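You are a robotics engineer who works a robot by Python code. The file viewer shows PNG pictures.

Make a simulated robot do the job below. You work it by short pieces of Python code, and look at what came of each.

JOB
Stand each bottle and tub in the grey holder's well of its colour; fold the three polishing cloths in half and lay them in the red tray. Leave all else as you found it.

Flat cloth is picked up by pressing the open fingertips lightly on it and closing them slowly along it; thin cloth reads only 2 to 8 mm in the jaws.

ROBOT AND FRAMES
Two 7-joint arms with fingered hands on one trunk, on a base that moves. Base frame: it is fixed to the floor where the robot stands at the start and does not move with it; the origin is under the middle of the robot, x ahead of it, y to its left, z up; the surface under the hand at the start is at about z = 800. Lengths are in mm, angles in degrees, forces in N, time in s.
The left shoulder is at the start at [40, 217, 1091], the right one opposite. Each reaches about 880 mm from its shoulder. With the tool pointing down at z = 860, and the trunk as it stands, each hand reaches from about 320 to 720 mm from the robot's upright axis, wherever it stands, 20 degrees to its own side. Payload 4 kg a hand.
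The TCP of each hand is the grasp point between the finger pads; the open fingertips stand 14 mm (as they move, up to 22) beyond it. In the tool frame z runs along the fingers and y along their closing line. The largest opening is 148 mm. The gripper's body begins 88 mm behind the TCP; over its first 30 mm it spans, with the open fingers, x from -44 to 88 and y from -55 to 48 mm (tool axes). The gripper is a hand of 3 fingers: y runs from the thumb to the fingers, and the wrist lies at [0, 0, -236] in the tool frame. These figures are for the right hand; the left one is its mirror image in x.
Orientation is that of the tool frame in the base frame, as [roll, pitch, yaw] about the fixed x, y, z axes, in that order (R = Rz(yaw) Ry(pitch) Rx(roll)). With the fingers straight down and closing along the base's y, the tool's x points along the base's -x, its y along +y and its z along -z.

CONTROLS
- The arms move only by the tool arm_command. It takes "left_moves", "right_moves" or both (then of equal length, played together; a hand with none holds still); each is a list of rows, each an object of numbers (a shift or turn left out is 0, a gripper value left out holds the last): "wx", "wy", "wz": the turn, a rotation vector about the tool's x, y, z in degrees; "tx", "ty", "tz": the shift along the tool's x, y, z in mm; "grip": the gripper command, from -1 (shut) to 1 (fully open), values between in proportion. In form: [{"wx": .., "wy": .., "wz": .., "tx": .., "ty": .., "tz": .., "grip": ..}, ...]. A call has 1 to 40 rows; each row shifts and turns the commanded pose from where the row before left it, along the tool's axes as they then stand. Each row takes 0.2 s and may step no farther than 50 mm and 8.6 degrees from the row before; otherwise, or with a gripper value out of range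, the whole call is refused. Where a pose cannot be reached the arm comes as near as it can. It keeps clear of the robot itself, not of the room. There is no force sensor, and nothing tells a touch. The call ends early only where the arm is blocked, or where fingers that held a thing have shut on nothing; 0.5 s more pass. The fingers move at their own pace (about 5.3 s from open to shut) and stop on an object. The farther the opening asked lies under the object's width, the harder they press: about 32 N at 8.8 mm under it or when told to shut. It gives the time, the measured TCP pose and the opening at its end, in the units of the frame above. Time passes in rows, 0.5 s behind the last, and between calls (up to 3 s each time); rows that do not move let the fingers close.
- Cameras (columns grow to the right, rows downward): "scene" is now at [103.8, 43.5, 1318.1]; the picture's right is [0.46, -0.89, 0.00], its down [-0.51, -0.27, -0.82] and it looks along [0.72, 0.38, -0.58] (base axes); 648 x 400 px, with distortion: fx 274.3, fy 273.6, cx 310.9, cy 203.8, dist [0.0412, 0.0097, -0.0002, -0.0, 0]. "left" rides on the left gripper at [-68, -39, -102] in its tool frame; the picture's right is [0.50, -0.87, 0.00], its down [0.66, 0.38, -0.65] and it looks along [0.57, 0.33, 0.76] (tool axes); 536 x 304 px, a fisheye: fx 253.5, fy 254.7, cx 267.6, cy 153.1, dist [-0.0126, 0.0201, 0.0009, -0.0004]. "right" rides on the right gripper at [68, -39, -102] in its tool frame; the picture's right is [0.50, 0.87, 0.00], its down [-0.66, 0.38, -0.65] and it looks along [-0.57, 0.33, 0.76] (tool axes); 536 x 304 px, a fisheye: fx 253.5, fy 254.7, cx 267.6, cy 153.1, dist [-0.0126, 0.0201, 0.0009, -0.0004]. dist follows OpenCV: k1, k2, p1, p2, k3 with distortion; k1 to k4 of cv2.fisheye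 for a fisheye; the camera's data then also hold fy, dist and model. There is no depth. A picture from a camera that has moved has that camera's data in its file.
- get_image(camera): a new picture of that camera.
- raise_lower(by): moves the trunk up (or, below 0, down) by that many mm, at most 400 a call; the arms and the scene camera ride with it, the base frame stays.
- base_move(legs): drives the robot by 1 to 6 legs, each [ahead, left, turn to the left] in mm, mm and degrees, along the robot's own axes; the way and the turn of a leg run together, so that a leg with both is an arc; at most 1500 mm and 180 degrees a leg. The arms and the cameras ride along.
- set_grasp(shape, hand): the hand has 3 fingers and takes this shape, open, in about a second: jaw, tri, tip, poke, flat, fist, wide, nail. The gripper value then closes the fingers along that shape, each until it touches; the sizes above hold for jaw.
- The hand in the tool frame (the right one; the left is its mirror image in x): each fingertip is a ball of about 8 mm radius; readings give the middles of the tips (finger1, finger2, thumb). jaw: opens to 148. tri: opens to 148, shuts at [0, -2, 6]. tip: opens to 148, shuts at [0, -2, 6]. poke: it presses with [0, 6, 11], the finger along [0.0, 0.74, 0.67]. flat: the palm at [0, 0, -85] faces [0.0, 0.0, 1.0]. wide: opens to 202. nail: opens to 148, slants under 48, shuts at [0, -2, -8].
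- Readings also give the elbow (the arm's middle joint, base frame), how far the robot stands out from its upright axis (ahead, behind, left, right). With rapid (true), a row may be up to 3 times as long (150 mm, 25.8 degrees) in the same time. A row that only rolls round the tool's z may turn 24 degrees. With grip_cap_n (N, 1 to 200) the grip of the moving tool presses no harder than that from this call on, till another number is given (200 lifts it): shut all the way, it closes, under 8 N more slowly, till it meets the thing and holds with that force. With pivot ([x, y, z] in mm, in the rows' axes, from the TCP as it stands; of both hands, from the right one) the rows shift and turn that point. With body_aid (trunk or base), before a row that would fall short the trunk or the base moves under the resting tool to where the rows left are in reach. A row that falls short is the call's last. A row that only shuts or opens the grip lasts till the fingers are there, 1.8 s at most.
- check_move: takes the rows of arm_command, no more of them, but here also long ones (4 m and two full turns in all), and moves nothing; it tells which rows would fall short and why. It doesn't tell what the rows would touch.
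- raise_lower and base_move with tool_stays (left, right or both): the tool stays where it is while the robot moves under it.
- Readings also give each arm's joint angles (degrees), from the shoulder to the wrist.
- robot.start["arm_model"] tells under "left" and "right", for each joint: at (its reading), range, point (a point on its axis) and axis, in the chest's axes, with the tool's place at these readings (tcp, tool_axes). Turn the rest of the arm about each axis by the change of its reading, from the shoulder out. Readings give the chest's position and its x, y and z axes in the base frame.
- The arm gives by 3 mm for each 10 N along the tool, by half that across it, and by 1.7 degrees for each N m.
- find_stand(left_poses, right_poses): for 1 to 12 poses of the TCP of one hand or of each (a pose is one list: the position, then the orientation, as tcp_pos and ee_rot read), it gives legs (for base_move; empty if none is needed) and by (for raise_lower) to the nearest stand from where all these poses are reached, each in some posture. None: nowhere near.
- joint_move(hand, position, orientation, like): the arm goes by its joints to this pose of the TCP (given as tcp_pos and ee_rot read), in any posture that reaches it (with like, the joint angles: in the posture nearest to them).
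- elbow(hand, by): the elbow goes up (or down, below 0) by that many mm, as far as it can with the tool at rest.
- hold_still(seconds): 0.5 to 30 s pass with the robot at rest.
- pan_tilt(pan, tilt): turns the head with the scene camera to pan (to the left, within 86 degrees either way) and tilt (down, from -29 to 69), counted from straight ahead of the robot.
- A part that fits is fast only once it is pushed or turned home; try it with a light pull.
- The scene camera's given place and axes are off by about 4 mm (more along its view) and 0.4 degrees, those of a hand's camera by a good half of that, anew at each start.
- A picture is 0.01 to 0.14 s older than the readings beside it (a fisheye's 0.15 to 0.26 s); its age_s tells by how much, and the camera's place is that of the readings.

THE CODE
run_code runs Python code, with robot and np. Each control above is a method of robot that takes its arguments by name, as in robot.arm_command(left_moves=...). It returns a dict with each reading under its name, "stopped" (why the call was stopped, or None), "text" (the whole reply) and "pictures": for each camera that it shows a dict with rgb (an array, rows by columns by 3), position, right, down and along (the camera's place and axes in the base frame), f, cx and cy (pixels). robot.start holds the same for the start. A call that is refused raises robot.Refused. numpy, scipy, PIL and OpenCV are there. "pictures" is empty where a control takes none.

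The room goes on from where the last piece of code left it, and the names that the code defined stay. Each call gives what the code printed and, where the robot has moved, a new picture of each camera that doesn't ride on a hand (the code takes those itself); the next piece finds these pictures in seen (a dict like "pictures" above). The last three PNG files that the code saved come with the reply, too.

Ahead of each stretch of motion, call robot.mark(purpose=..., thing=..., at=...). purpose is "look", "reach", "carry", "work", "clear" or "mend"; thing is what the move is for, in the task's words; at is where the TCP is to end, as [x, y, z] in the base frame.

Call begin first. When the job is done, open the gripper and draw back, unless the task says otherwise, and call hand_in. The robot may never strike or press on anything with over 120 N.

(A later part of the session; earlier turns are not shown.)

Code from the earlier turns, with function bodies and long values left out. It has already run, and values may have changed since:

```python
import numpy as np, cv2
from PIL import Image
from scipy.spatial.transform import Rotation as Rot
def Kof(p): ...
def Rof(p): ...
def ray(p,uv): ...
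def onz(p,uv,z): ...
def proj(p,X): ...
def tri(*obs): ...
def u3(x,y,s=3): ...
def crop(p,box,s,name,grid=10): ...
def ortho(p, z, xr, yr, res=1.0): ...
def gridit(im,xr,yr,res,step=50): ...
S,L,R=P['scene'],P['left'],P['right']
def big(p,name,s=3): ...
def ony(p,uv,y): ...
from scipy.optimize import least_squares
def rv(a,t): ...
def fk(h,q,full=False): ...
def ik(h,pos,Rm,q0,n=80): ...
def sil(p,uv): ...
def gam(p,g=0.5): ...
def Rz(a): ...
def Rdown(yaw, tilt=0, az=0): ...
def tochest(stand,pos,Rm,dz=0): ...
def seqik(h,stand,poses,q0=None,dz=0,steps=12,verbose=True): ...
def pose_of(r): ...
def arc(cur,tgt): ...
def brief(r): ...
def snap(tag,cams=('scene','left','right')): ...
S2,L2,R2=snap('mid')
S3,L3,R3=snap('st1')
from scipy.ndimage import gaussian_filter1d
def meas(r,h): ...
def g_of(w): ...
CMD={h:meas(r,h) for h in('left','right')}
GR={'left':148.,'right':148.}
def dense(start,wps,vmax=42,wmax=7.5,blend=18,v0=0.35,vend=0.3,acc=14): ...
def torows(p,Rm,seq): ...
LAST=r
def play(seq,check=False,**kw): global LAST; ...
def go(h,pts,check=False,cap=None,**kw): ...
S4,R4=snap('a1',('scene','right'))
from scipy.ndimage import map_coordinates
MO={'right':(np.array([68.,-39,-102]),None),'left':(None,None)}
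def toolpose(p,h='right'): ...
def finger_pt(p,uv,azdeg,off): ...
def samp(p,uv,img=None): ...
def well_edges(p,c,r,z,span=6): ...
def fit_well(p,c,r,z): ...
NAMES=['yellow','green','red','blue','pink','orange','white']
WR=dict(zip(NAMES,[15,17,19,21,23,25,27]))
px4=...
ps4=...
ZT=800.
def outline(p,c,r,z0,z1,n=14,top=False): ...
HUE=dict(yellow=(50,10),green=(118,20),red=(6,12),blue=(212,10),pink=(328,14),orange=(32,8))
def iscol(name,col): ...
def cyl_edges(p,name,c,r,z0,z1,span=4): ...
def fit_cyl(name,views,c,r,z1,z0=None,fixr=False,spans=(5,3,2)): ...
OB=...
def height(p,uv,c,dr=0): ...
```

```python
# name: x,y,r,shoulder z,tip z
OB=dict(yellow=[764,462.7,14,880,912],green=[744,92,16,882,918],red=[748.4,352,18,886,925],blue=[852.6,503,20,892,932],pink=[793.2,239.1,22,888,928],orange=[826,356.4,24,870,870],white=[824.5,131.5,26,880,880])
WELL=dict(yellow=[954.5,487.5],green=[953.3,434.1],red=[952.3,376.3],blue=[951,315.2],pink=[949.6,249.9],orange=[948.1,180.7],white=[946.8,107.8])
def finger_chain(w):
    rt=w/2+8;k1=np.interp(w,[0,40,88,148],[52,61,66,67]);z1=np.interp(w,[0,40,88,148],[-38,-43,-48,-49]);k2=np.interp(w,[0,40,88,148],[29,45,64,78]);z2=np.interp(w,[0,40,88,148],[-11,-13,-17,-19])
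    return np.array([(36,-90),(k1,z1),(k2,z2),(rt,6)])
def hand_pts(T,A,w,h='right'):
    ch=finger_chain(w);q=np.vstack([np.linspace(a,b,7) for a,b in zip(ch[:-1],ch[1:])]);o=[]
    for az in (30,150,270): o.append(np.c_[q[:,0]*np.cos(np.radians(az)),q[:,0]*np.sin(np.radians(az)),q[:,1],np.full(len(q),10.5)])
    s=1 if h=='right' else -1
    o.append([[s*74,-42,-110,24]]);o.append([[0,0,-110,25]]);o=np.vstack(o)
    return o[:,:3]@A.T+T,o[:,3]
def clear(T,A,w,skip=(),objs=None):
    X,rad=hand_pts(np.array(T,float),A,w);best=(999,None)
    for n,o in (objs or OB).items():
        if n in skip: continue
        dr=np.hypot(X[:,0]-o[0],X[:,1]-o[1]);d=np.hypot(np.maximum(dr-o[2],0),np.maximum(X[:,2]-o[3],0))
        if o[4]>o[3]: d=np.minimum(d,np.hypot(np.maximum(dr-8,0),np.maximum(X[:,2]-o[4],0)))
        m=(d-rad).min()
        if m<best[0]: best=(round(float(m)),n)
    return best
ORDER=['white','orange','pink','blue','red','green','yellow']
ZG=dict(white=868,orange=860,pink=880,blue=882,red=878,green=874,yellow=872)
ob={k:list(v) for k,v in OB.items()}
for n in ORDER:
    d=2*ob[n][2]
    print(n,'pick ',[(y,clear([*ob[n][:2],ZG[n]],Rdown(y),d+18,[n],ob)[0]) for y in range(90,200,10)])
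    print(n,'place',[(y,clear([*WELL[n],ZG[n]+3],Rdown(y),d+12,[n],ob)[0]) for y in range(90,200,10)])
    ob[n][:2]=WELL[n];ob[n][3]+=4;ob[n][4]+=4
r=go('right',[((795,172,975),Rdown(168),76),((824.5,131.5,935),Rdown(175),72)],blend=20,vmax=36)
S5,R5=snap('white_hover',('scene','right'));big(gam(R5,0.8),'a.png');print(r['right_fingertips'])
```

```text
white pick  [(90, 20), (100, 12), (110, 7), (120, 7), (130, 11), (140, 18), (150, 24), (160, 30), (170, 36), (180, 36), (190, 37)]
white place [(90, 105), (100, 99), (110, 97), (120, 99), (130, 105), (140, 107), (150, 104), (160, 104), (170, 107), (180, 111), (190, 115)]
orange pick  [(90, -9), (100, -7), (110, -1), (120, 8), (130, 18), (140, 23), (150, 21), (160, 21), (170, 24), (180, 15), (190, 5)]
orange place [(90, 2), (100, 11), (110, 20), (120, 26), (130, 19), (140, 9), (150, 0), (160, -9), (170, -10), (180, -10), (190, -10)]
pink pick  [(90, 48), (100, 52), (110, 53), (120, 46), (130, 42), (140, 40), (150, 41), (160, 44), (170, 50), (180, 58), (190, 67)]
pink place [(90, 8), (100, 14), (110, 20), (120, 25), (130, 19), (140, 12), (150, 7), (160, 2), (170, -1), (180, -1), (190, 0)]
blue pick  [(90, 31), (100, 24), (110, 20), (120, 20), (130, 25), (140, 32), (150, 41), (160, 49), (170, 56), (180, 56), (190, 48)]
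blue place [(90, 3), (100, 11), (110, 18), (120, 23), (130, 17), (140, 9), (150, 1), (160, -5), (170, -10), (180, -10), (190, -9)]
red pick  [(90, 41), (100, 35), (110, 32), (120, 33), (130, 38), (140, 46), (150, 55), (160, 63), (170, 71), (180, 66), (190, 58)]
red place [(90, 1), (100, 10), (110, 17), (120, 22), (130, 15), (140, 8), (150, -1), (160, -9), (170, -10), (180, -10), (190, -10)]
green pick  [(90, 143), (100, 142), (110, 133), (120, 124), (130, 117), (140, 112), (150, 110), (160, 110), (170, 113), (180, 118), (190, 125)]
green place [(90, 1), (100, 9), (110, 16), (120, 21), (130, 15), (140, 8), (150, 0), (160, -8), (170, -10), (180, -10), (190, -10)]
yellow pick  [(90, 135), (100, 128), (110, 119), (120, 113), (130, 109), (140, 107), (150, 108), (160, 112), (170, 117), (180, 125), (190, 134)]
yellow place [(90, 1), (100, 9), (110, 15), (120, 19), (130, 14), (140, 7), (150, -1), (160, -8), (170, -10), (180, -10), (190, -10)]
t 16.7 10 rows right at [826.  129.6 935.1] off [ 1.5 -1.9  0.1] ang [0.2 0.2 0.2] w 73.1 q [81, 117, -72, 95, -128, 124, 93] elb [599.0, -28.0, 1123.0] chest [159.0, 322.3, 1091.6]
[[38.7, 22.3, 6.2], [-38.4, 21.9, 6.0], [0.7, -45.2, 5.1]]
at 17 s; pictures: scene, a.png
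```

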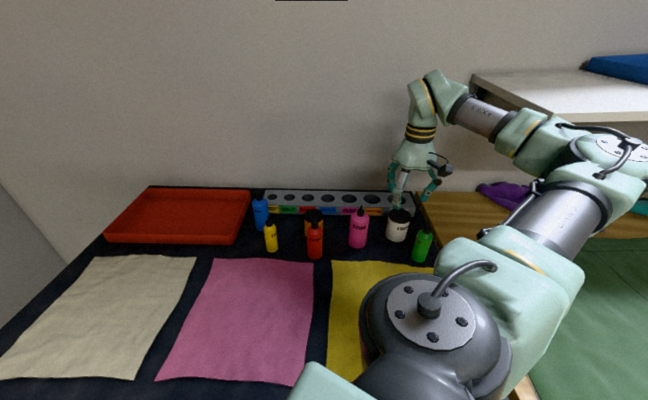

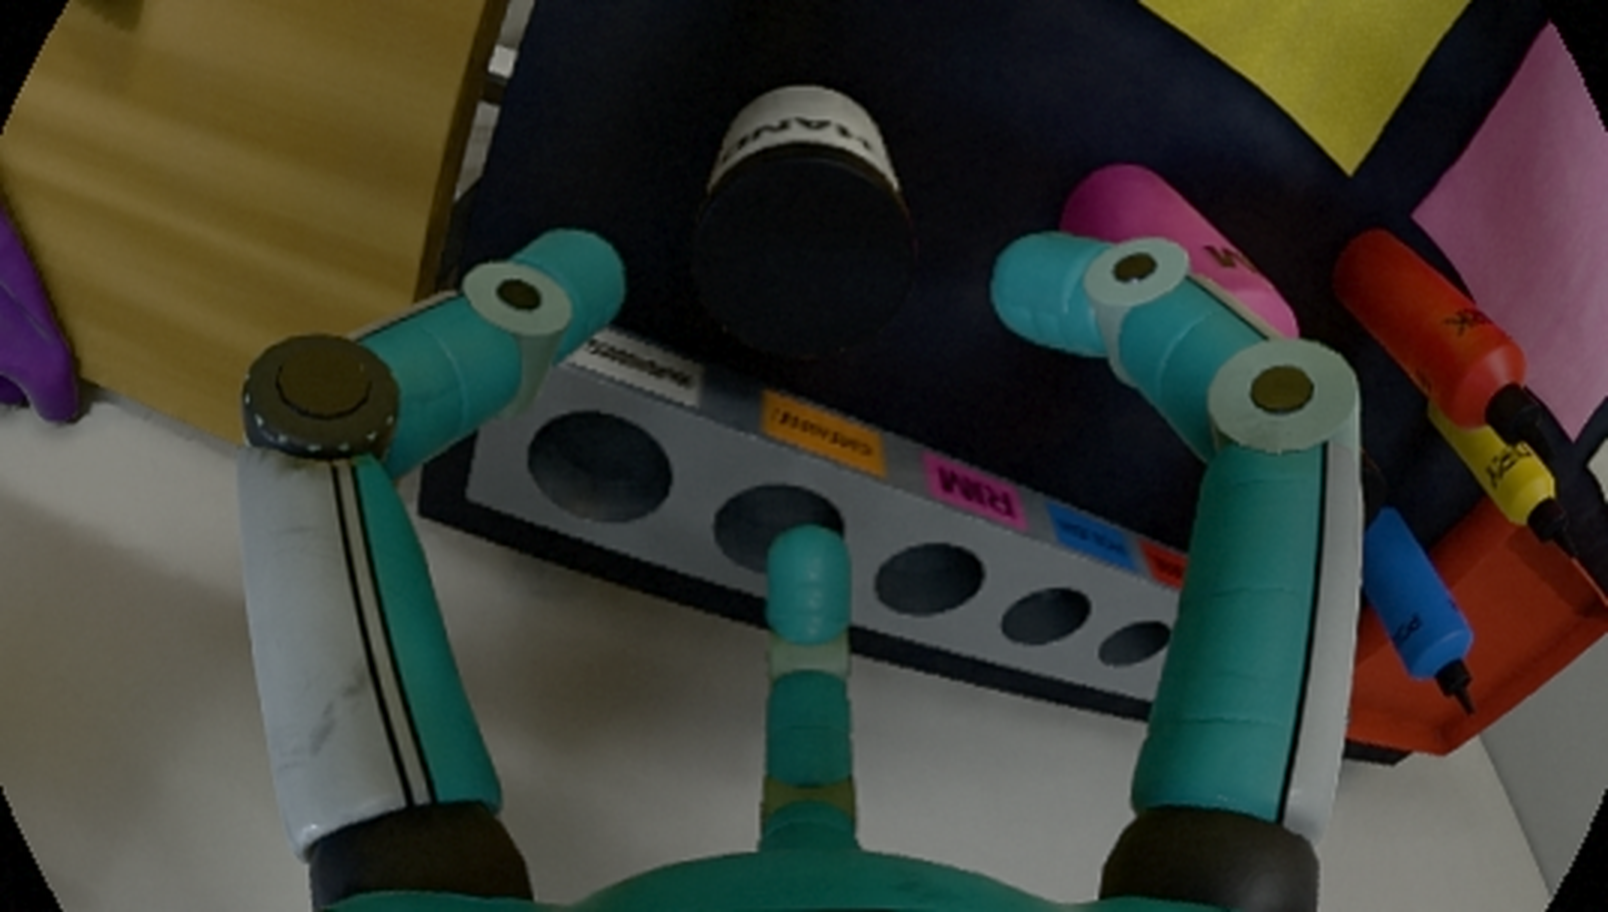

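```python
print('tool from camera',toolpose(R5)[0].round(1))
for z in (831,833,835,837):
    print(z)
    for n in ('white','orange','pink','blue','red'):
        a=fit_well(R5,WELL[n],WR[n]+0.5,z);b=fit_well(R4,onz(R4,px4[n],z),WR[n]+0.5,z) if n in px4 else None
        print('  ',n,None if a is None else (a[0].round(1),round(a[1],1),len(a[2])),None if b is None else (b[0].round(1),round(b[1],1)))
print('pink',fit_cyl('pink',[R5],OB['pink'],22.5,885),'red',fit_cyl('red',[R5],OB['red'],18.7,885),'white',fit_cyl('white',[R5],OB['white'],26.4,868))
print('cloth',tri((R4,u3(787,185)),(R5,u3(1353,177))),tri((R4,u3(891,169)),(R5,u3(1412,215))),tri((R4,u3(1369,241)),(R5,u3(1575,442))))
def overlay(p,circles,box,s,name,g=0.6):
    x0,y0,x1,y1=box;im=crop(gam(p,g),box,s,name,20)
    for c,r_,z,col in circles:
        an=np.linspace(0,2*np.pi,60);uv=proj(p,np.c_[c[0]+r_*np.cos(an),c[1]+r_*np.sin(an),np.full(60,z)])
        for u in (uv-[x0,y0]+0.5)*s: cv2.circle(im,(int(u[0]),int(u[1])),1,col,-1)
    Image.fromarray(im).save(name)
overlay(R5,[(OB['white'],26,800,(255,0,0)),(OB['white'],26,880,(255,0,0)),(OB['white'],26,872,(0,255,0)),(WELL['white'],28,835,(255,255,0)),(WELL['orange'],26,835,(255,255,0))],(150,10,350,200),6,'a.png',0.5)
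```

```text
tool from camera [826.1 129.4 935.1]
831
   white (array([952.2, 105.4]), np.float64(27.7), 48) (array([951.7, 104.7]), np.float64(27.8))
   orange (array([953.3, 179.4]), np.float64(25.7), 34) (array([953. , 178.7]), np.float64(25.8))
   pink (array([954.1, 249.5]), np.float64(23.8), 45) (array([954.5, 248.9]), np.float64(23.8))
   blue (array([954.9, 315.6]), np.float64(21.8), 48) None
   red (array([955.8, 377.4]), np.float64(19.8), 39) (array([957.3, 377.1]), np.float64(20.0))
833
   white (array([950.3, 105.3]), np.float64(27.5), 48) (array([949.2, 106.2]), np.float64(27.6))
   orange (array([951.4, 178.6]), np.float64(25.5), 34) (array([950.6, 179.7]), np.float64(25.6))
   pink (array([952.2, 248. ]), np.float64(23.6), 46) (array([952.1, 249.4]), np.float64(23.6))
   blue (array([952.9, 313.4]), np.float64(21.6), 48) None
   red (array([953.9, 374.7]), np.float64(19.6), 39) (array([954.8, 376.7]), np.float64(19.8))
835
   white (array([948.4, 105.3]), np.float64(27.2), 48) (array([946.8, 107.8]), np.float64(27.4))
   orange (array([949.5, 177.8]), np.float64(25.2), 34) (array([948.1, 180.7]), np.float64(25.4))
   pink (array([950.2, 246.5]), np.float64(23.3), 46) (array([949.6, 249.9]), np.float64(23.5))
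   blue (array([951. , 311.3]), np.float64(21.4), 48) None
   red (array([951.9, 372. ]), np.float64(19.4), 39) (array([952.3, 376.3]), np.float64(19.7))
837
   white (array([946.5, 105.2]), np.float64(26.9), 48) (array([944.3, 109.3]), np.float64(27.2))
   orange (array([947.6, 177. ]), np.float64(25.0), 34) (array([945.7, 181.7]), np.float64(25.2))
   pink (array([948.3, 245. ]), np.float64(23.1), 46) (array([947.1, 250.4]), np.float64(23.3))
   blue (array([949.1, 309.2]), np.float64(21.2), 48) None
   red (array([950. , 369.3]), np.float64(19.2), 39) (array([949.8, 375.9]), np.float64(19.5))
pink (array([793.8, 238.1,  22.7]), [24], 0.05) red (array([747.8, 350.1,  18.6]), [33], 0.21) white (array([826.5, 130.3,  26.6]), [20], 0.08)
cloth (array([724.2, 310.6, 802.7]), [[-0.1, -0.2], [-0.0, 0.2]]) (array([717. , 354.1, 799.1]), [[-0.3, -0.6], [-0.0, 0.7]]) (array([723.4, 604.7, 806. ]), [[-0.3, -0.8], [-0.1, 0.7]])
at 17 s; pictures: a.png
```

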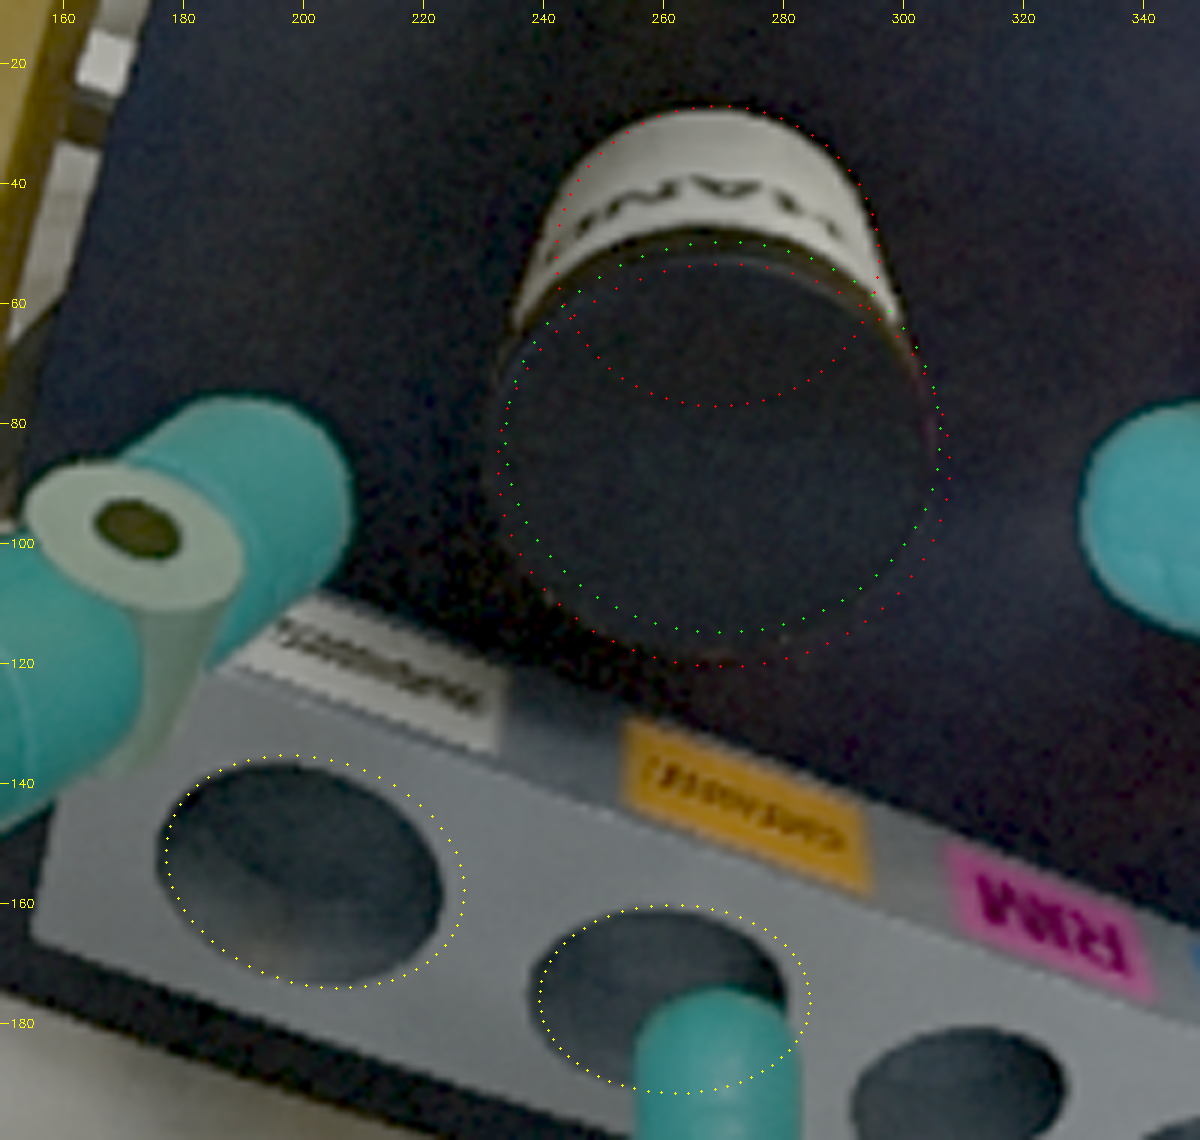

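```python
ZH=831.5
def rebase(h='right'):
    CMD[h]=meas(LAST,h)
def hold_rows(h,w,n): return [(CMD[h][0],CMD[h][1],w)]*n
def pick(n,xy,yaw,wopen=None,cap=10,v=26):
    rebase();d=2*OB[n][2];w=wopen or d+14
    p0=CMD['right'][0];tg=np.array([xy[0],xy[1],ZG[n]])
    seq=dense({'right':(*CMD['right'],GR['right'])},[{'right':(np.r_[tg[:2],p0[2]-0.35*(p0[2]-tg[2])],Rdown(yaw),w+2)},{'right':(tg,Rdown(yaw),w)}],vmax=v,blend=6)
    seq['right']+=[(tg,Rdown(yaw),0.)]*2
    return play(seq,grip_cap_n=cap)
OB['white'][:2]=[826.4,130.3];ZG['white']=866
robot.mark(purpose="reach",thing="white tub",at=[826.4,130.3,866])
r=pick('white',OB['white'],175)
print(r['right_fingertips'])
R6,=snap('white_grip',('right',));big(gam(R6,0.7),'a.png')
```

```text
t 19.5 7 rows right at [826.1 130.3 865.8] off [-0.3  0.  -0.2] ang [-0.4 -0.2 -0.3] w 49.7 q [89, 118, -88, 98, -126, 112, 101] elb [596.0, -31.0, 1096.0] chest [159.0, 322.4, 1091.6]
[[26.6, 16.3, 4.6], [-27.5, 15.8, 6.1], [-0.1, -32.7, 4.7]]
at 20 s; pictures: scene, a.png
```

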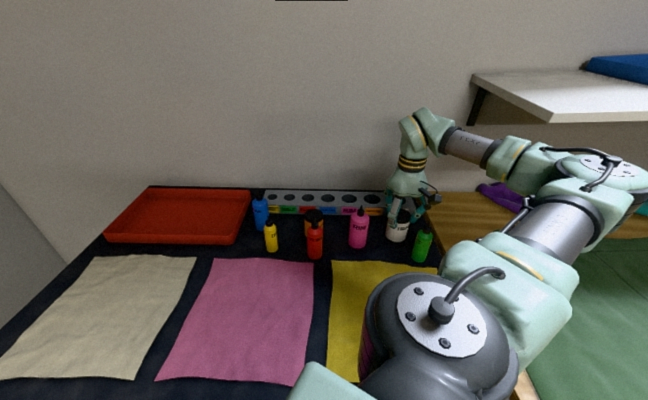

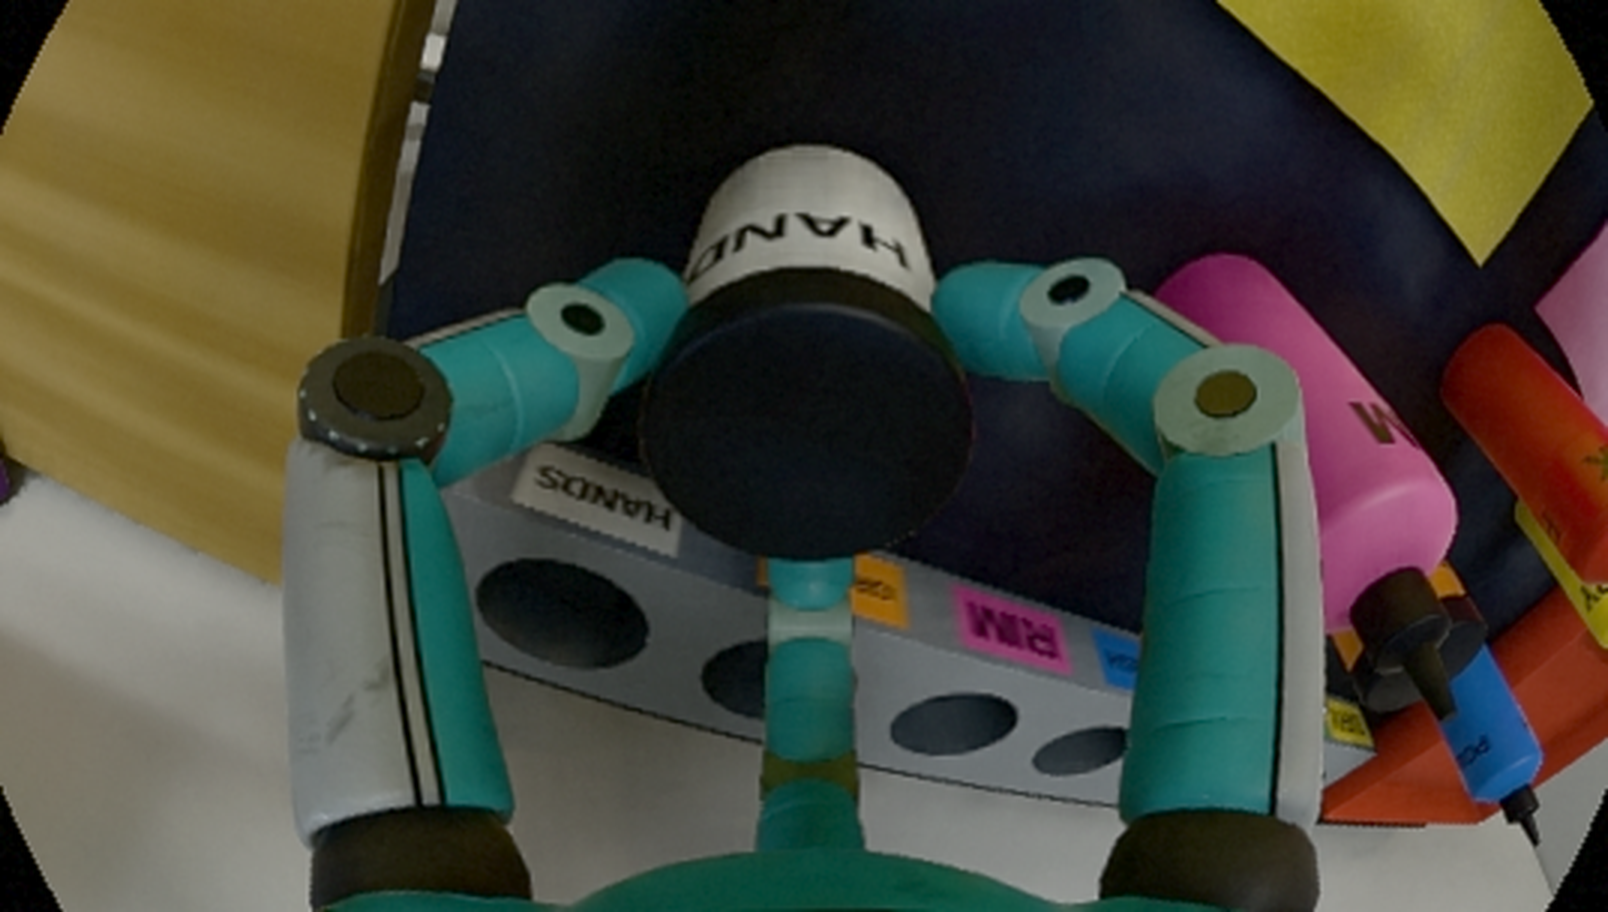

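```python
def corr(p,m,h='right',e=None):
    T,A=toolpose(p,h);q=dict(p);Rm=A@Rot.from_rotvec(np.radians(m[:3])).as_matrix()@MO[h][1];pos=T+A@(MO[h][0]+m[3:6])
    if e is not None: Rm=Rot.from_rotvec(np.radians(e[:3])).as_matrix()@Rm;pos=pos+e[3:]
    q['position']=pos;q['right'],q['down'],q['along']=Rm.T;return q
WR=dict(zip(NAMES,[15.9,17.9,19.9,21.9,23.9,25.9,27.9]))
WELL=dict(yellow=[959,490],green=[958,435.5],red=[956,377],blue=[954.5,315],pink=[953.8,249],orange=[952.7,179],white=[951.5,105.3])
MC=np.zeros(6);WOBS=[];POBS=[]
def add_view(p,names):
    for n in names:
        f=fit_well(corr(p,MC),WELL[n],WR[n],ZH)
        if f is not None and abs(f[1]-WR[n])<1.2 and len(f[2])>=14: WOBS.append((p,n,f[2]))
def ba(verbose=True):
    global MC,ZH
    views=[];[views.append(p) for p,_,_ in WOBS if not any(p is v for v in views)]
    def res(x):
        m=x[:6];zh=x[6];dr=x[7];W=x[8:22].reshape(7,2);E=x[22:].reshape(-1,6)
        cs=[corr(v,m,e=e) for v,e in zip(views,E)];o=[]
        for p,n,e in WOBS:
            c=cs[[p is v for v in views].index(True)];i=NAMES.index(n);X=onz(c,e,zh)
            sc=np.linalg.norm(X[0]-c['position'])/253
            o.append((np.linalg.norm(X[:,:2]-W[i],axis=1)-(16+2*i+dr))/sc/0.25*np.sqrt(10/48))
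        k=np.polyfit(W[:,1],W[:,0],1);sp=np.linalg.norm(np.diff(W,axis=0),axis=1)
        return np.concatenate(o+[m[:3]/0.2,m[3:]/1.6,(E[:,:3]/0.06).ravel(),(E[:,3:]/0.4).ravel(),(W[:,0]-np.polyval(k,W[:,1]))/0.1,(np.diff(sp)-4)/0.15])
    x0=np.r_[MC,ZH,0,np.array([WELL[n] for n in NAMES]).ravel(),np.zeros(6*len(views))]
    s=least_squares(res,x0,loss='soft_l1');x=s.x;sd=np.sqrt(np.diag(np.linalg.inv(s.jac.T@s.jac)))
    MC=x[:6];ZH=x[6]
    for i,n in enumerate(NAMES): WELL[n]=x[8+2*i:10+2*i].tolist()
    if verbose: print('mount',MC.round(2),'sd',sd[:6].round(2),'zh',ZH.round(1),sd[6].round(1),'dr',x[7].round(2),'cost',round(s.cost,1),len(s.fun));print({n:np.round(WELL[n],1).tolist() for n in NAMES},'sd',sd[20:22].round(1))
add_view(R4,['yellow','green','red','pink','orange','white']);add_view(R5,['white','orange','pink','blue','red']);add_view(R6,['white','pink','blue'])
print([(n,len(e)) for _,n,e in WOBS]);ba()
for p in (R5,R6): print(fit_cyl('white',[corr(p,MC)],OB['white'],26.3,866),toolpose(p)[0].round(1))
for z in (797,800,803): print(z,[fit_cyl(n,[corr(p,MC)],OB[n],OB[n][2]+.5,880,z0=z)[0] for n in('pink','red') for p in (R4,R5,R6)])
```

```text
[('yellow', 48), ('green', 48), ('red', 48), ('pink', 48), ('orange', 47), ('white', 47), ('white', 48), ('orange', 34), ('pink', 46), ('blue', 48), ('red', 39), ('white', 44), ('pink', 48), ('blue', 37)]
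mount [ 0.08 -0.16 -0.09  0.58  0.14  0.02] sd [0.09 0.11 0.17 1.55 1.47 1.6 ] zh 832.7 1.8 dr -0.24 cost 57.2 666
{'yellow': [956.8, 489.3], 'green': [956.0, 435.4], 'red': [955.2, 377.4], 'blue': [954.2, 315.5], 'pink': [953.3, 249.6], 'orange': [952.3, 179.7], 'white': [951.2, 105.8]} sd [1.5 1.4]
(array([826.4, 130.3,  26.6]), [20], 0.07) [826.1 129.4 935.1]
(array([825.2, 131.2,  26.7]), [20], 0.04) [826.3 130.2 865.8]
797 [array([795.4, 238.3,  23. ]), array([794.1, 239.8,  23.1]), array([794. , 242.8,  23.3]), array([749.9, 352.2,  19.1]), array([747.3, 352.9,  18.9]), array([747.3, 357.6,  19.1])]
800 [array([793.8, 239. ,  22.9]), array([793.8, 238.1,  22.9]), array([793.3, 240.3,  23. ]), array([748.5, 351.9,  18.9]), array([747.4, 349.8,  18.7]), array([747.4, 353. ,  18.7])]
803 [array([792. , 239.8,  22.6]), array([793.3, 236.3,  22.6]), array([792.7, 237.8,  22.6]), array([747.2, 351.5,  18.8]), array([747.5, 346.4,  18.4]), array([747.5, 348.5,  18.4])]
at 20 s; pictures: none, as the robot has not moved
```

```python
ZT=800.3
HELD={}
def carry(n,yaw,via=(),gap=7,v=34):
    rebase();p0=CMD['right'][0].copy();HELD['dz']=p0[2]-ZT;HELD['n']=n
    zc=ZH+HELD['dz'];w=np.array(WELL[n]);y0=np.degrees(np.arctan2(CMD['right'][1][1,0],CMD['right'][1][0,0]))%360
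    pts=[np.array(x,float) for x in via]+[w];u=(pts[0]-p0[:2]);u/=np.linalg.norm(u);u2=w-(pts[-2] if via else p0[:2]);u2/=np.linalg.norm(u2)
    P_=[np.r_[p0[:2]+4*u,zc+16]]+[np.r_[x,zc+22] for x in pts[:-1]]+[np.r_[w-10*u2,zc+20],np.r_[w,zc+gap]]
    s=np.r_[0,np.cumsum([np.linalg.norm(b[:2]-a[:2]) for a,b in zip(P_[:-1],P_[1:])])];f=np.clip(s/(s[-1]*0.8),0,1)
    robot.mark(purpose="carry",thing=n+(" tub" if n in('white','orange') else " bottle"),at=[float(w[0]),float(w[1]),float(p0[2]+3)])
    return go('right',[(q,Rdown(y0+(yaw-y0)*k),0.) for q,k in zip(P_,f)],vmax=v,blend=10,acc=11)
def check_over(n,tag):
    p,=snap(tag,('right',));c=corr(p,MC);T,A=toolpose(p);zb=T[2]-HELD['dz'];r_=OB[n][2]
    f=fit_well(c,WELL[n],WR[n]-0.2,ZH)
    print('tcp',T.round(1),'well',np.round(WELL[n],1),'bottom z',round(zb,1))
    if f: print('well seen',f[0].round(1),round(f[1],1),len(f[2]))
    print('held',fit_cyl(n,[c],T,r_+0.5,zb+min(55,HELD['dz']-15),z0=zb,spans=(4,2,2)))
    u=proj(c,[*WELL[n],ZH]).astype(int);box=(u[0]-70,max(0,u[1]-60),u[0]+70,max(0,u[1]-60)+120)
    overlay(c,[(WELL[n],WR[n],ZH,(255,255,0)),(T,r_,zb,(0,255,255))],box,8,'b.png',0.6);big(gam(p,0.7),'a.png',2)
    return p
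r=carry('white',160)
R7=check_over('white','white_over')
```

```text
t 21.9 9 rows right at [951.2 105.7 905.4] off [-0.  -0.1  0.2] ang [ 0.2  0.3 -0. ] w 49.3 q [73, 99, -67, 53, -132, 120, 85] elb [676.0, 58.0, 1112.0] chest [159.7, 322.5, 1090.1]
tcp [950.9 105.5 905.4] well [951.2 105.8] bottom z 839.9
well seen [953.1 106.9] 30.0 26
held (array([948.8, 106.1,  26.3]), [32], 0.07)
at 22 s; pictures: scene, b.png, a.png
```

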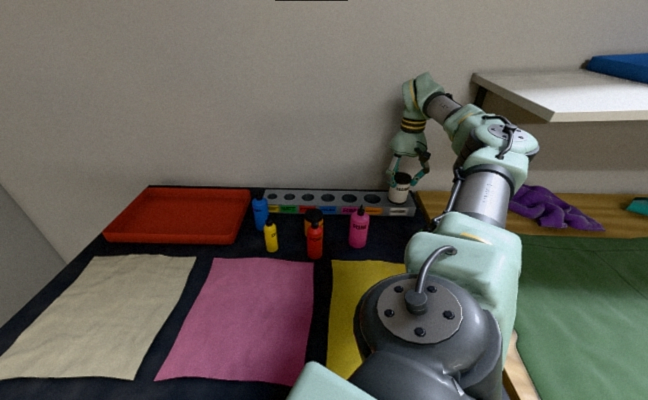

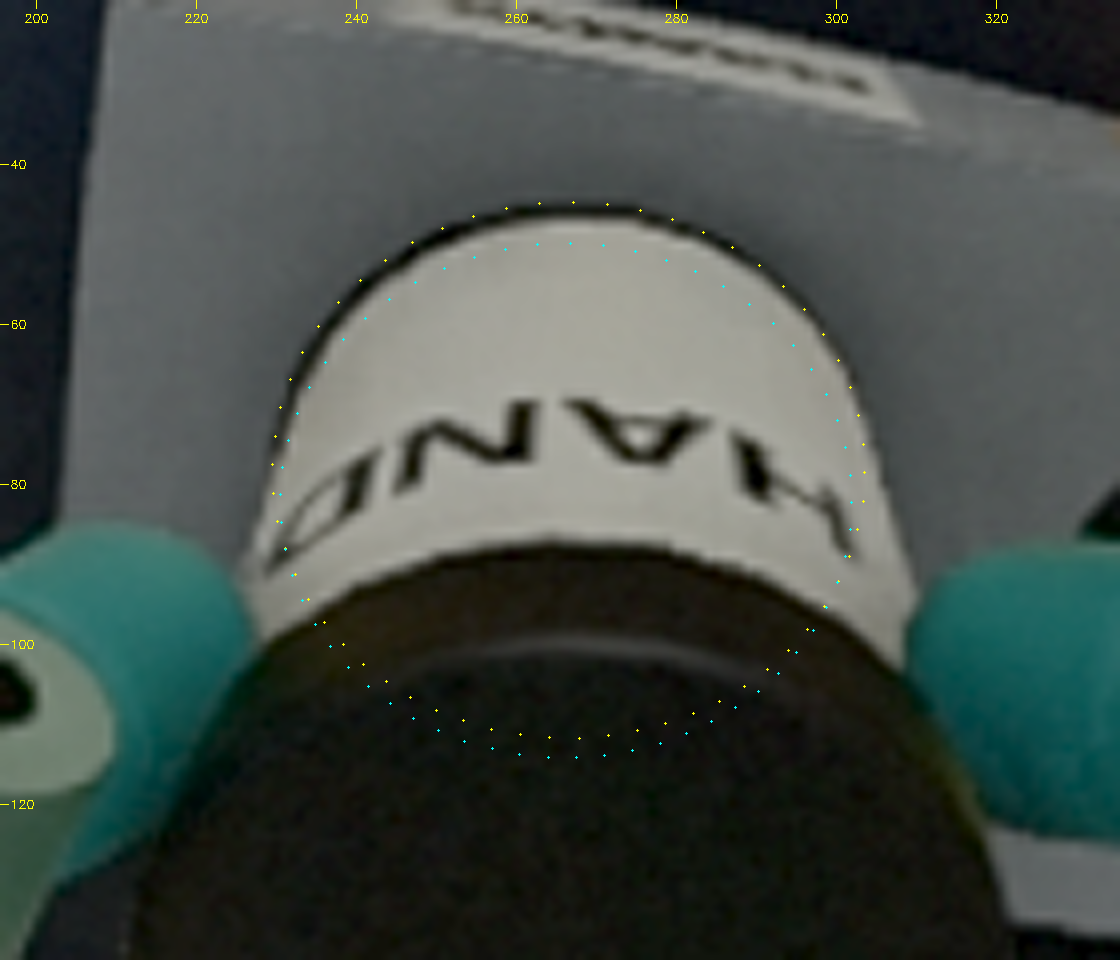

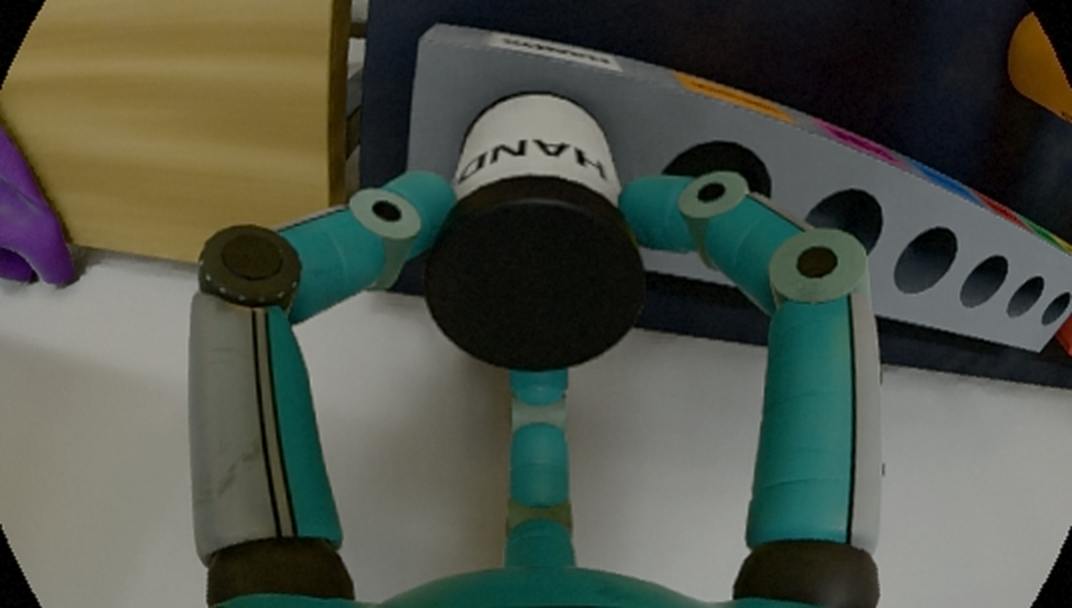

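```python
def insert(n,shift,zfloor=802.5):
    rebase();p0,A=CMD['right'];y=np.degrees(np.arctan2(A[1,0],A[0,0]));xy=p0[:2]+shift
    r=go('right',[(np.r_[xy,p0[2]-3],Rdown(y),0.,3),(np.r_[xy,p0[2]-12],Rdown(y),0.,6),(np.r_[xy,zfloor+HELD['dz']],Rdown(y),0.,11)],blend=0.5,acc=5)
    p,=snap(n+'_in',('right',));big(gam(p,0.7),'a.png',2);return r
r=insert('white',np.array([1.9,-0.2]))
print(r['right_fingertips'])
```

```text
t 23.7 7 rows right at [952.8 105.8 873.2] off [-0.3  0.3  5.2] ang [ 0.2 -0.4  0. ] w 49.7 q [75, 99, -76, 53, -122, 109, 90] elb [675.0, 57.0, 1106.0] chest [157.5, 323.3, 1090.3]
[[27.8, 15.6, 4.9], [-27.1, 15.4, 5.3], [-0.2, -33.4, 6.0]]
at 24 s; pictures: scene, a.png
```

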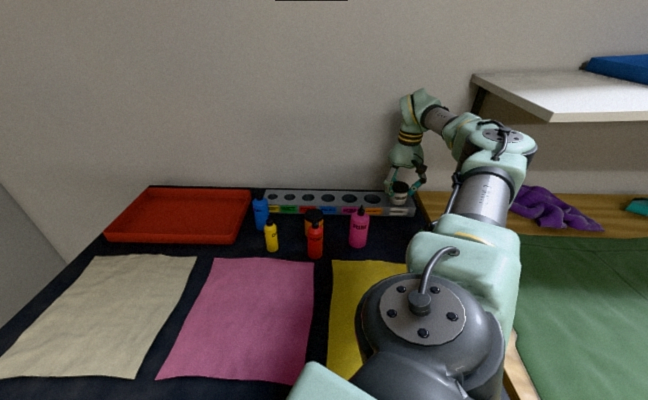

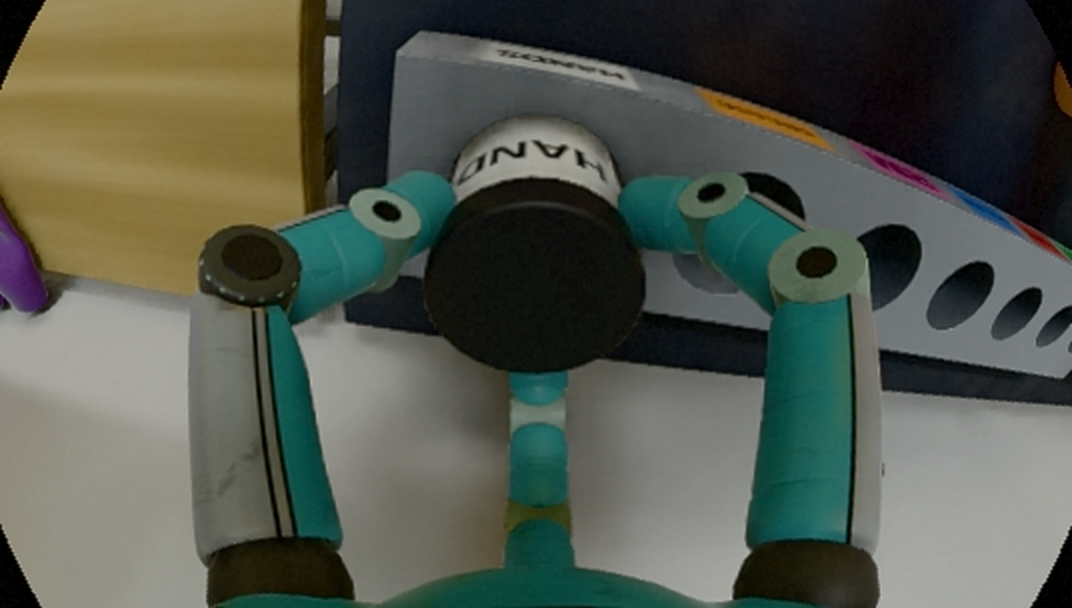

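```python
c=corr(R5,MC);q=dict(c);q['rgb']=np.clip((c['rgb'].astype(float)-8)*4.5,0,255).astype(np.uint8)
crop(q,(165,125,345,215),9,'b.png',0)
overlay(q,[(WELL[n],WR[n],z,col) for n in('white','pink') for z,col in((801,(255,0,0)),(807,(0,255,0)),(ZH,(255,255,0)))],(165,125,345,215),9,'a.png',1.0)
```

```text
at 24 s; pictures: b.png, a.png
```

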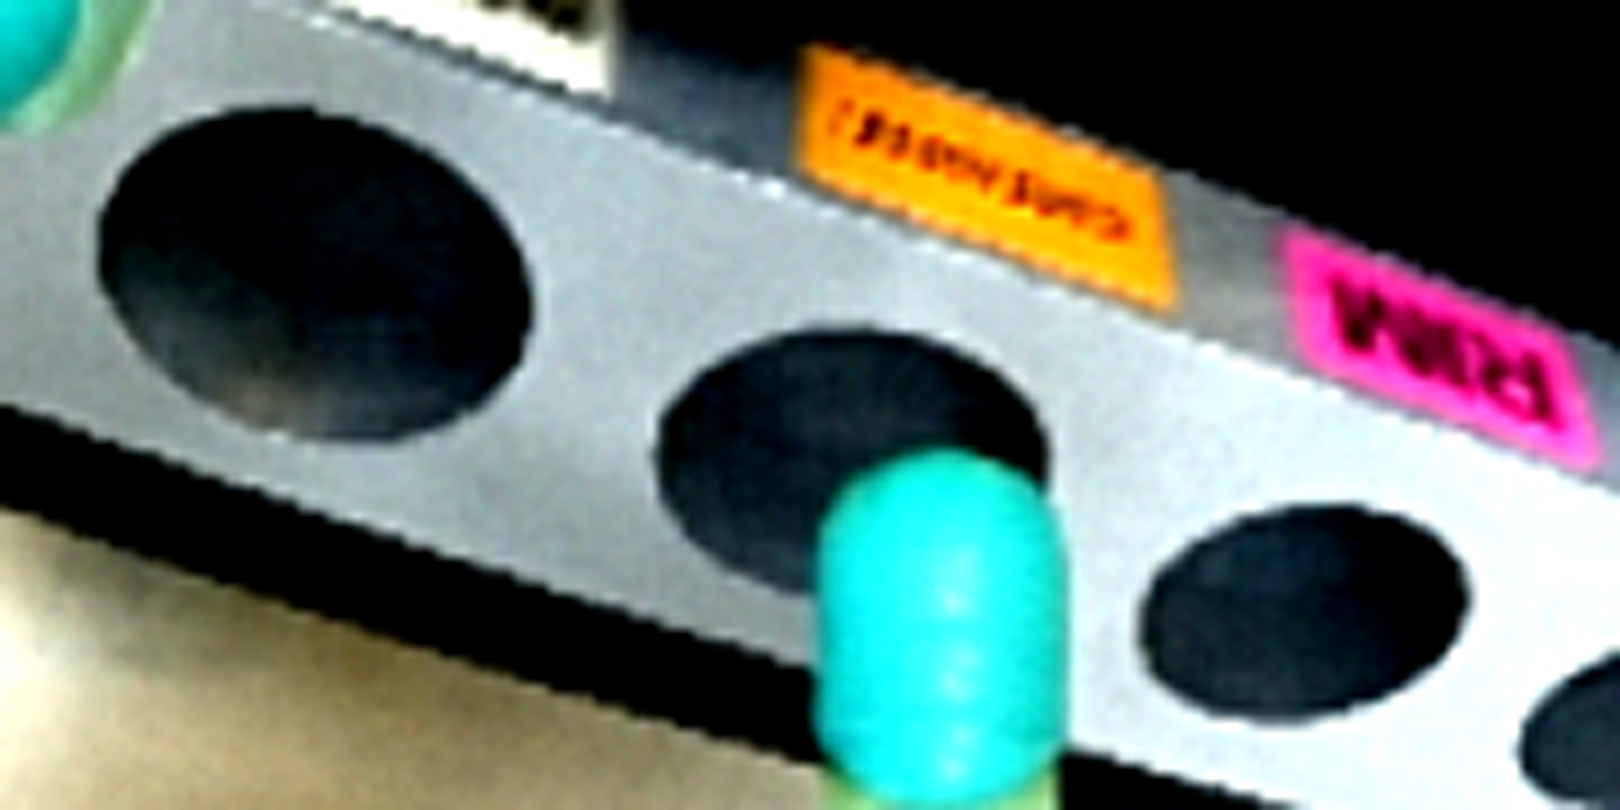

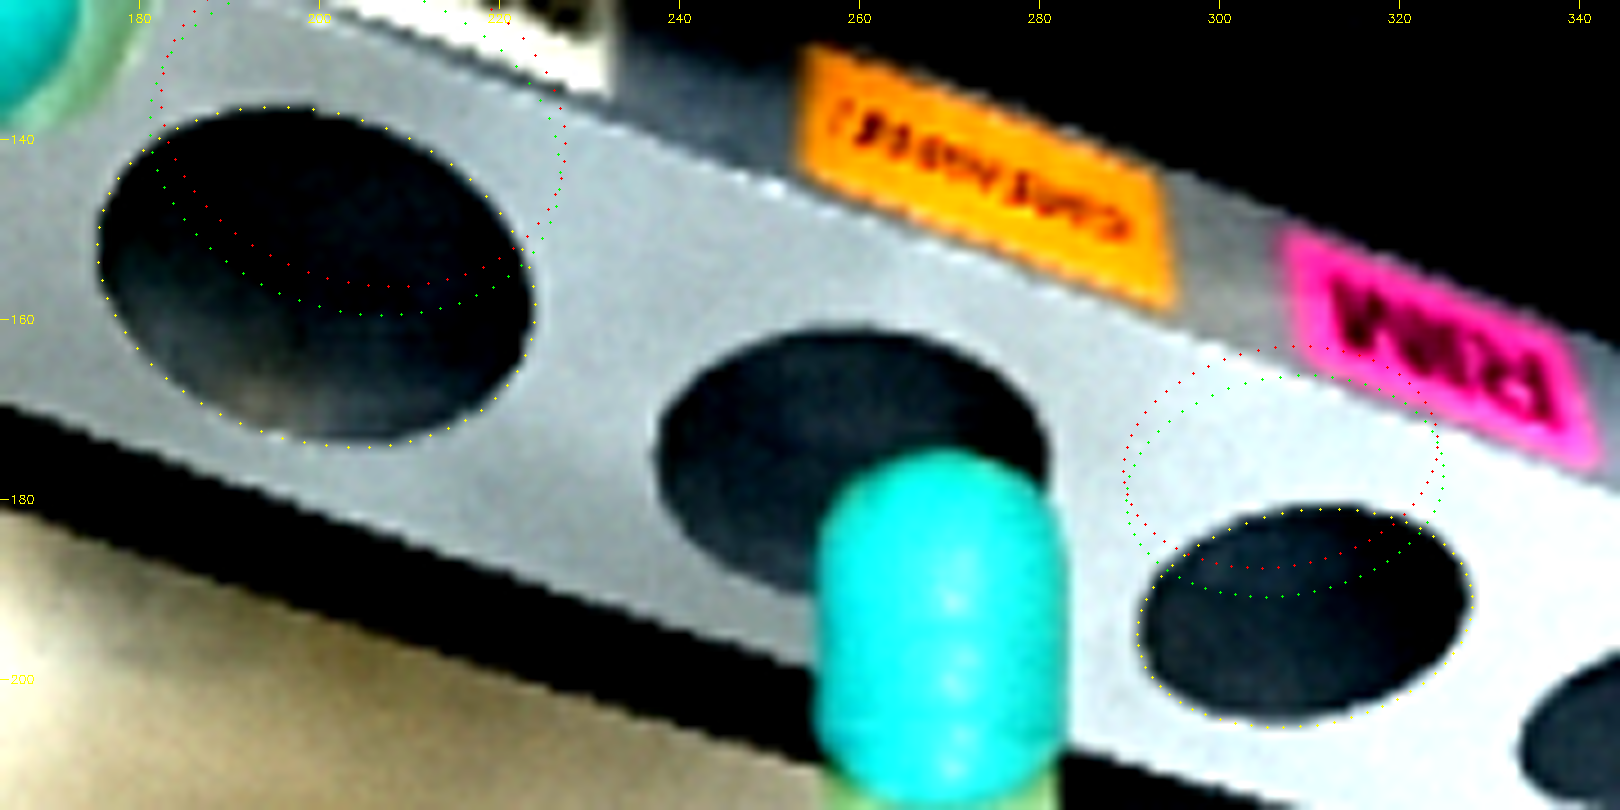

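```python
VIEWS=[R4,R5,R6,R7]
for n in ('orange','pink','blue','red','green','yellow'):
    f=fit_cyl(n,[corr(p,MC) for p in VIEWS],OB[n],OB[n][2]+0.7,OB[n][3]-(12 if n=='orange' else 3));print(n,OB[n][:2],f)
    if sum(f[1])>24: OB[n][:2]=f[0][:2].tolist()
print(onz(corr(R4,MC),(297,156.5),869.5))
def placed(n):
    OB[n][:2]=WELL[n];OB[n][3]+=7.5;OB[n][4]+=7.5
def label(n): return n+(" tub" if n in('white','orange') else " bottle")
def release_and_pick(prev,n,yaw,ztravel,via=(),dry=False,cap=10):
    p0,A=CMD['right'];y0=np.degrees(np.arctan2(A[1,0],A[0,0]))%360;wo=2*OB[prev][2]+13;w=2*OB[n][2]+14
    tg=np.array([*OB[n][:2],ZG[n]]);zc=max(OB[prev][4]+22,p0[2]+25)
    u=tg[:2]-p0[:2];u/=np.linalg.norm(u);zt=max(ztravel,zc+8);zn=OB[n][4]+22
    wps=[(np.r_[p0[:2],zc],Rdown(y0),wo),(np.r_[p0[:2]+22*u,zt],Rdown(y0+0.1*(yaw-y0)),wo)]+[(np.r_[x,zt],Rdown((y0+yaw)/2),(w+wo)/2) for x in via]+[(np.r_[tg[:2]-20*u,max(zt-5,zn+8)],Rdown(yaw),w+3),(np.r_[tg[:2],zn-4],Rdown(yaw),w+2)]
    W=[{'right':x} for x in wps]+[{'right':(tg,Rdown(yaw),w),'v':24}]
    seq=dense({'right':(p0,A,wo)},W,vmax=42,blend=9)
    cl=[clear(p,Rm,ww,[k for k in (prev,n) if np.linalg.norm(p[:2]-OB[k][:2])<3]) for p,Rm,ww in seq['right']];print('least clearance',min(cl),len(cl),'rows')
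    if dry or min(cl)[0]<4: print([c for c in cl]);return
    k=max(1,int(np.argmax([np.linalg.norm(p[:2]-p0[:2])>25 for p,_,_ in seq['right']])))
    robot.mark(purpose="reach",thing=label(n),at=[float(x) for x in tg])
    seq['right']=[(p0,A,wo)]+seq['right']
    r=play(seq)
    return r
def shut(cap=10):
    r=play({'right':hold_rows('right',0.,2)},grip_cap_n=cap);print(r['right_fingertips']);return r
placed('white');ZG['orange']=858
r=release_and_pick('white','orange',150,925)
if r:
    R8,=snap('orange_pre',('right',));big(gam(R8,0.7),'a.png',2)
    print(fit_cyl('orange',[corr(R8,MC)],OB['orange'],24.6,855),toolpose(R8)[0].round(1))
```

```text
orange [826, 356.4] (array([825.5, 356.5,  24.8]), [25, 0, 7, 20], 0.21)
pink [793.2, 239.1] (array([793.4, 239.3,  22.8]), [42, 23, 21, 0], 0.27)
blue [852.6, 503] (array([851.6, 502.5,  20.3]), [38, 30, 14, 0], 0.26)
red [748.4, 352] (array([747.4, 351.7,  18.6]), [37, 34, 32, 0], 0.25)
code19:20: RuntimeWarning: invalid value encountered in divide
  n3=len(X)//3;tg=np.vstack([np.gradient(uv[i*n3:(i+1)*n3],axis=0) for i in range(3)]);nr=np.c_[tg[:,1],-tg[:,0]];nr/=np.linalg.norm(nr,axis=1)[:,None];nr*=np.sign((nr*nn).sum(1))[:,None]
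green [744, 92] (array([744.6,  91.5,  16.9]), [28, 0, 0, 0], 0.01)
yellow [764, 462.7] (array([764.1, 463.5,  15.1]), [7, 22, 16, 0], 0.24)
[824.35860871 355.7268065  869.5       ]
least clearance (15, 'orange') 13 rows
t 27.8 14 rows right at [824.3 356.3 857.7] off [-1.2 -0.2 -0.3] ang [ 0.  -0.1  0.1] w 62.6 q [74, 91, -73, 100, -125, 110, 155] elb [701.0, 102.0, 1093.0] chest [159.3, 323.4, 1090.6]
(array([825.9, 357.1,  24.6]), [34], 0.03) [824.1 356.  857.7]
at 28 s; pictures: scene, a.png
```

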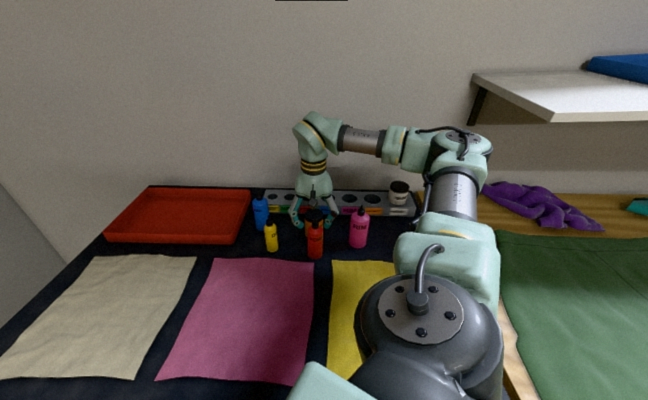

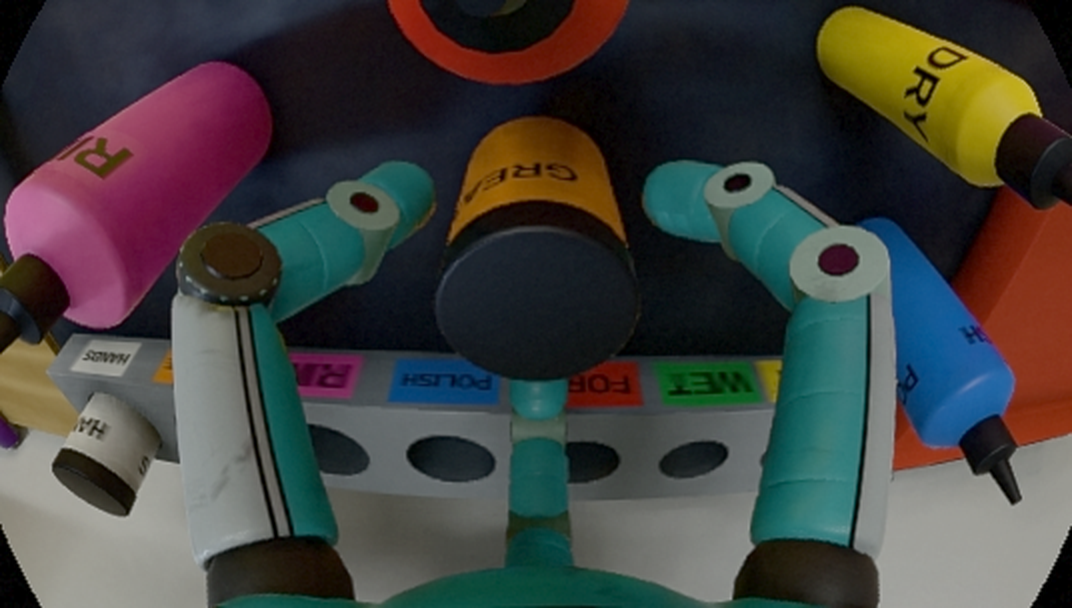

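```python
def shut(shift=(0,0),cap=10):
    p,A=CMD['right'];p=p+np.r_[shift,0]
    r=play({'right':[(p,A,0.)]*(3 if np.linalg.norm(shift)>0 else 2)},grip_cap_n=cap);print(r['right_fingertips']);return r
add_view(R7,['pink','blue','red','green']);add_view(R8,['blue','green','red']);ba()
r=shut((1.3,0.8))
assert 42<r['right_grip_width']<50
r=carry('orange',122,via=[(895,290)])
R9=check_over('orange','orange_over')
```

```text
mount [ 0.05 -0.3  -0.08  0.63 -0.13  0.01] sd [0.07 0.09 0.11 1.23 1.27 1.6 ] zh 832.9 1.7 dr -0.16 cost 87.2 972
{'yellow': [957.8, 489.5], 'green': [956.9, 435.5], 'red': [956.0, 377.5], 'blue': [955.0, 315.4], 'pink': [954.0, 249.4], 'orange': [952.9, 179.4], 'white': [951.7, 105.5]} sd [1.2 1.2]
t 29.0 3 rows right at [826.3 357.  857.5] off [-0.5 -0.3 -0.5] ang [-0.  -0.2  0.1] w 44.8 q [74, 91, -73, 99, -125, 110, 155] elb [701.0, 104.0, 1093.0] chest [159.3, 323.4, 1090.5]
[[25.1, 15.0, 6.1], [-27.5, 15.3, 6.5], [0.2, -30.6, 6.0]]
t 32.3 12 rows right at [953.2 179.4 897.2] off [ 0.3 -0.   0.1] ang [-0.2  0.1  0.2] w 44.8 q [73, 95, -66, 59, -133, 120, 134] elb [691.0, 83.0, 1104.0] chest [159.7, 322.9, 1090.6]
tcp [952.8 178.9 897.3] well [952.9 179.4] bottom z 840.1
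held (array([953.9, 178.9,  24.6]), [30], 0.04)
at 32 s; pictures: scene, b.png, a.png
```

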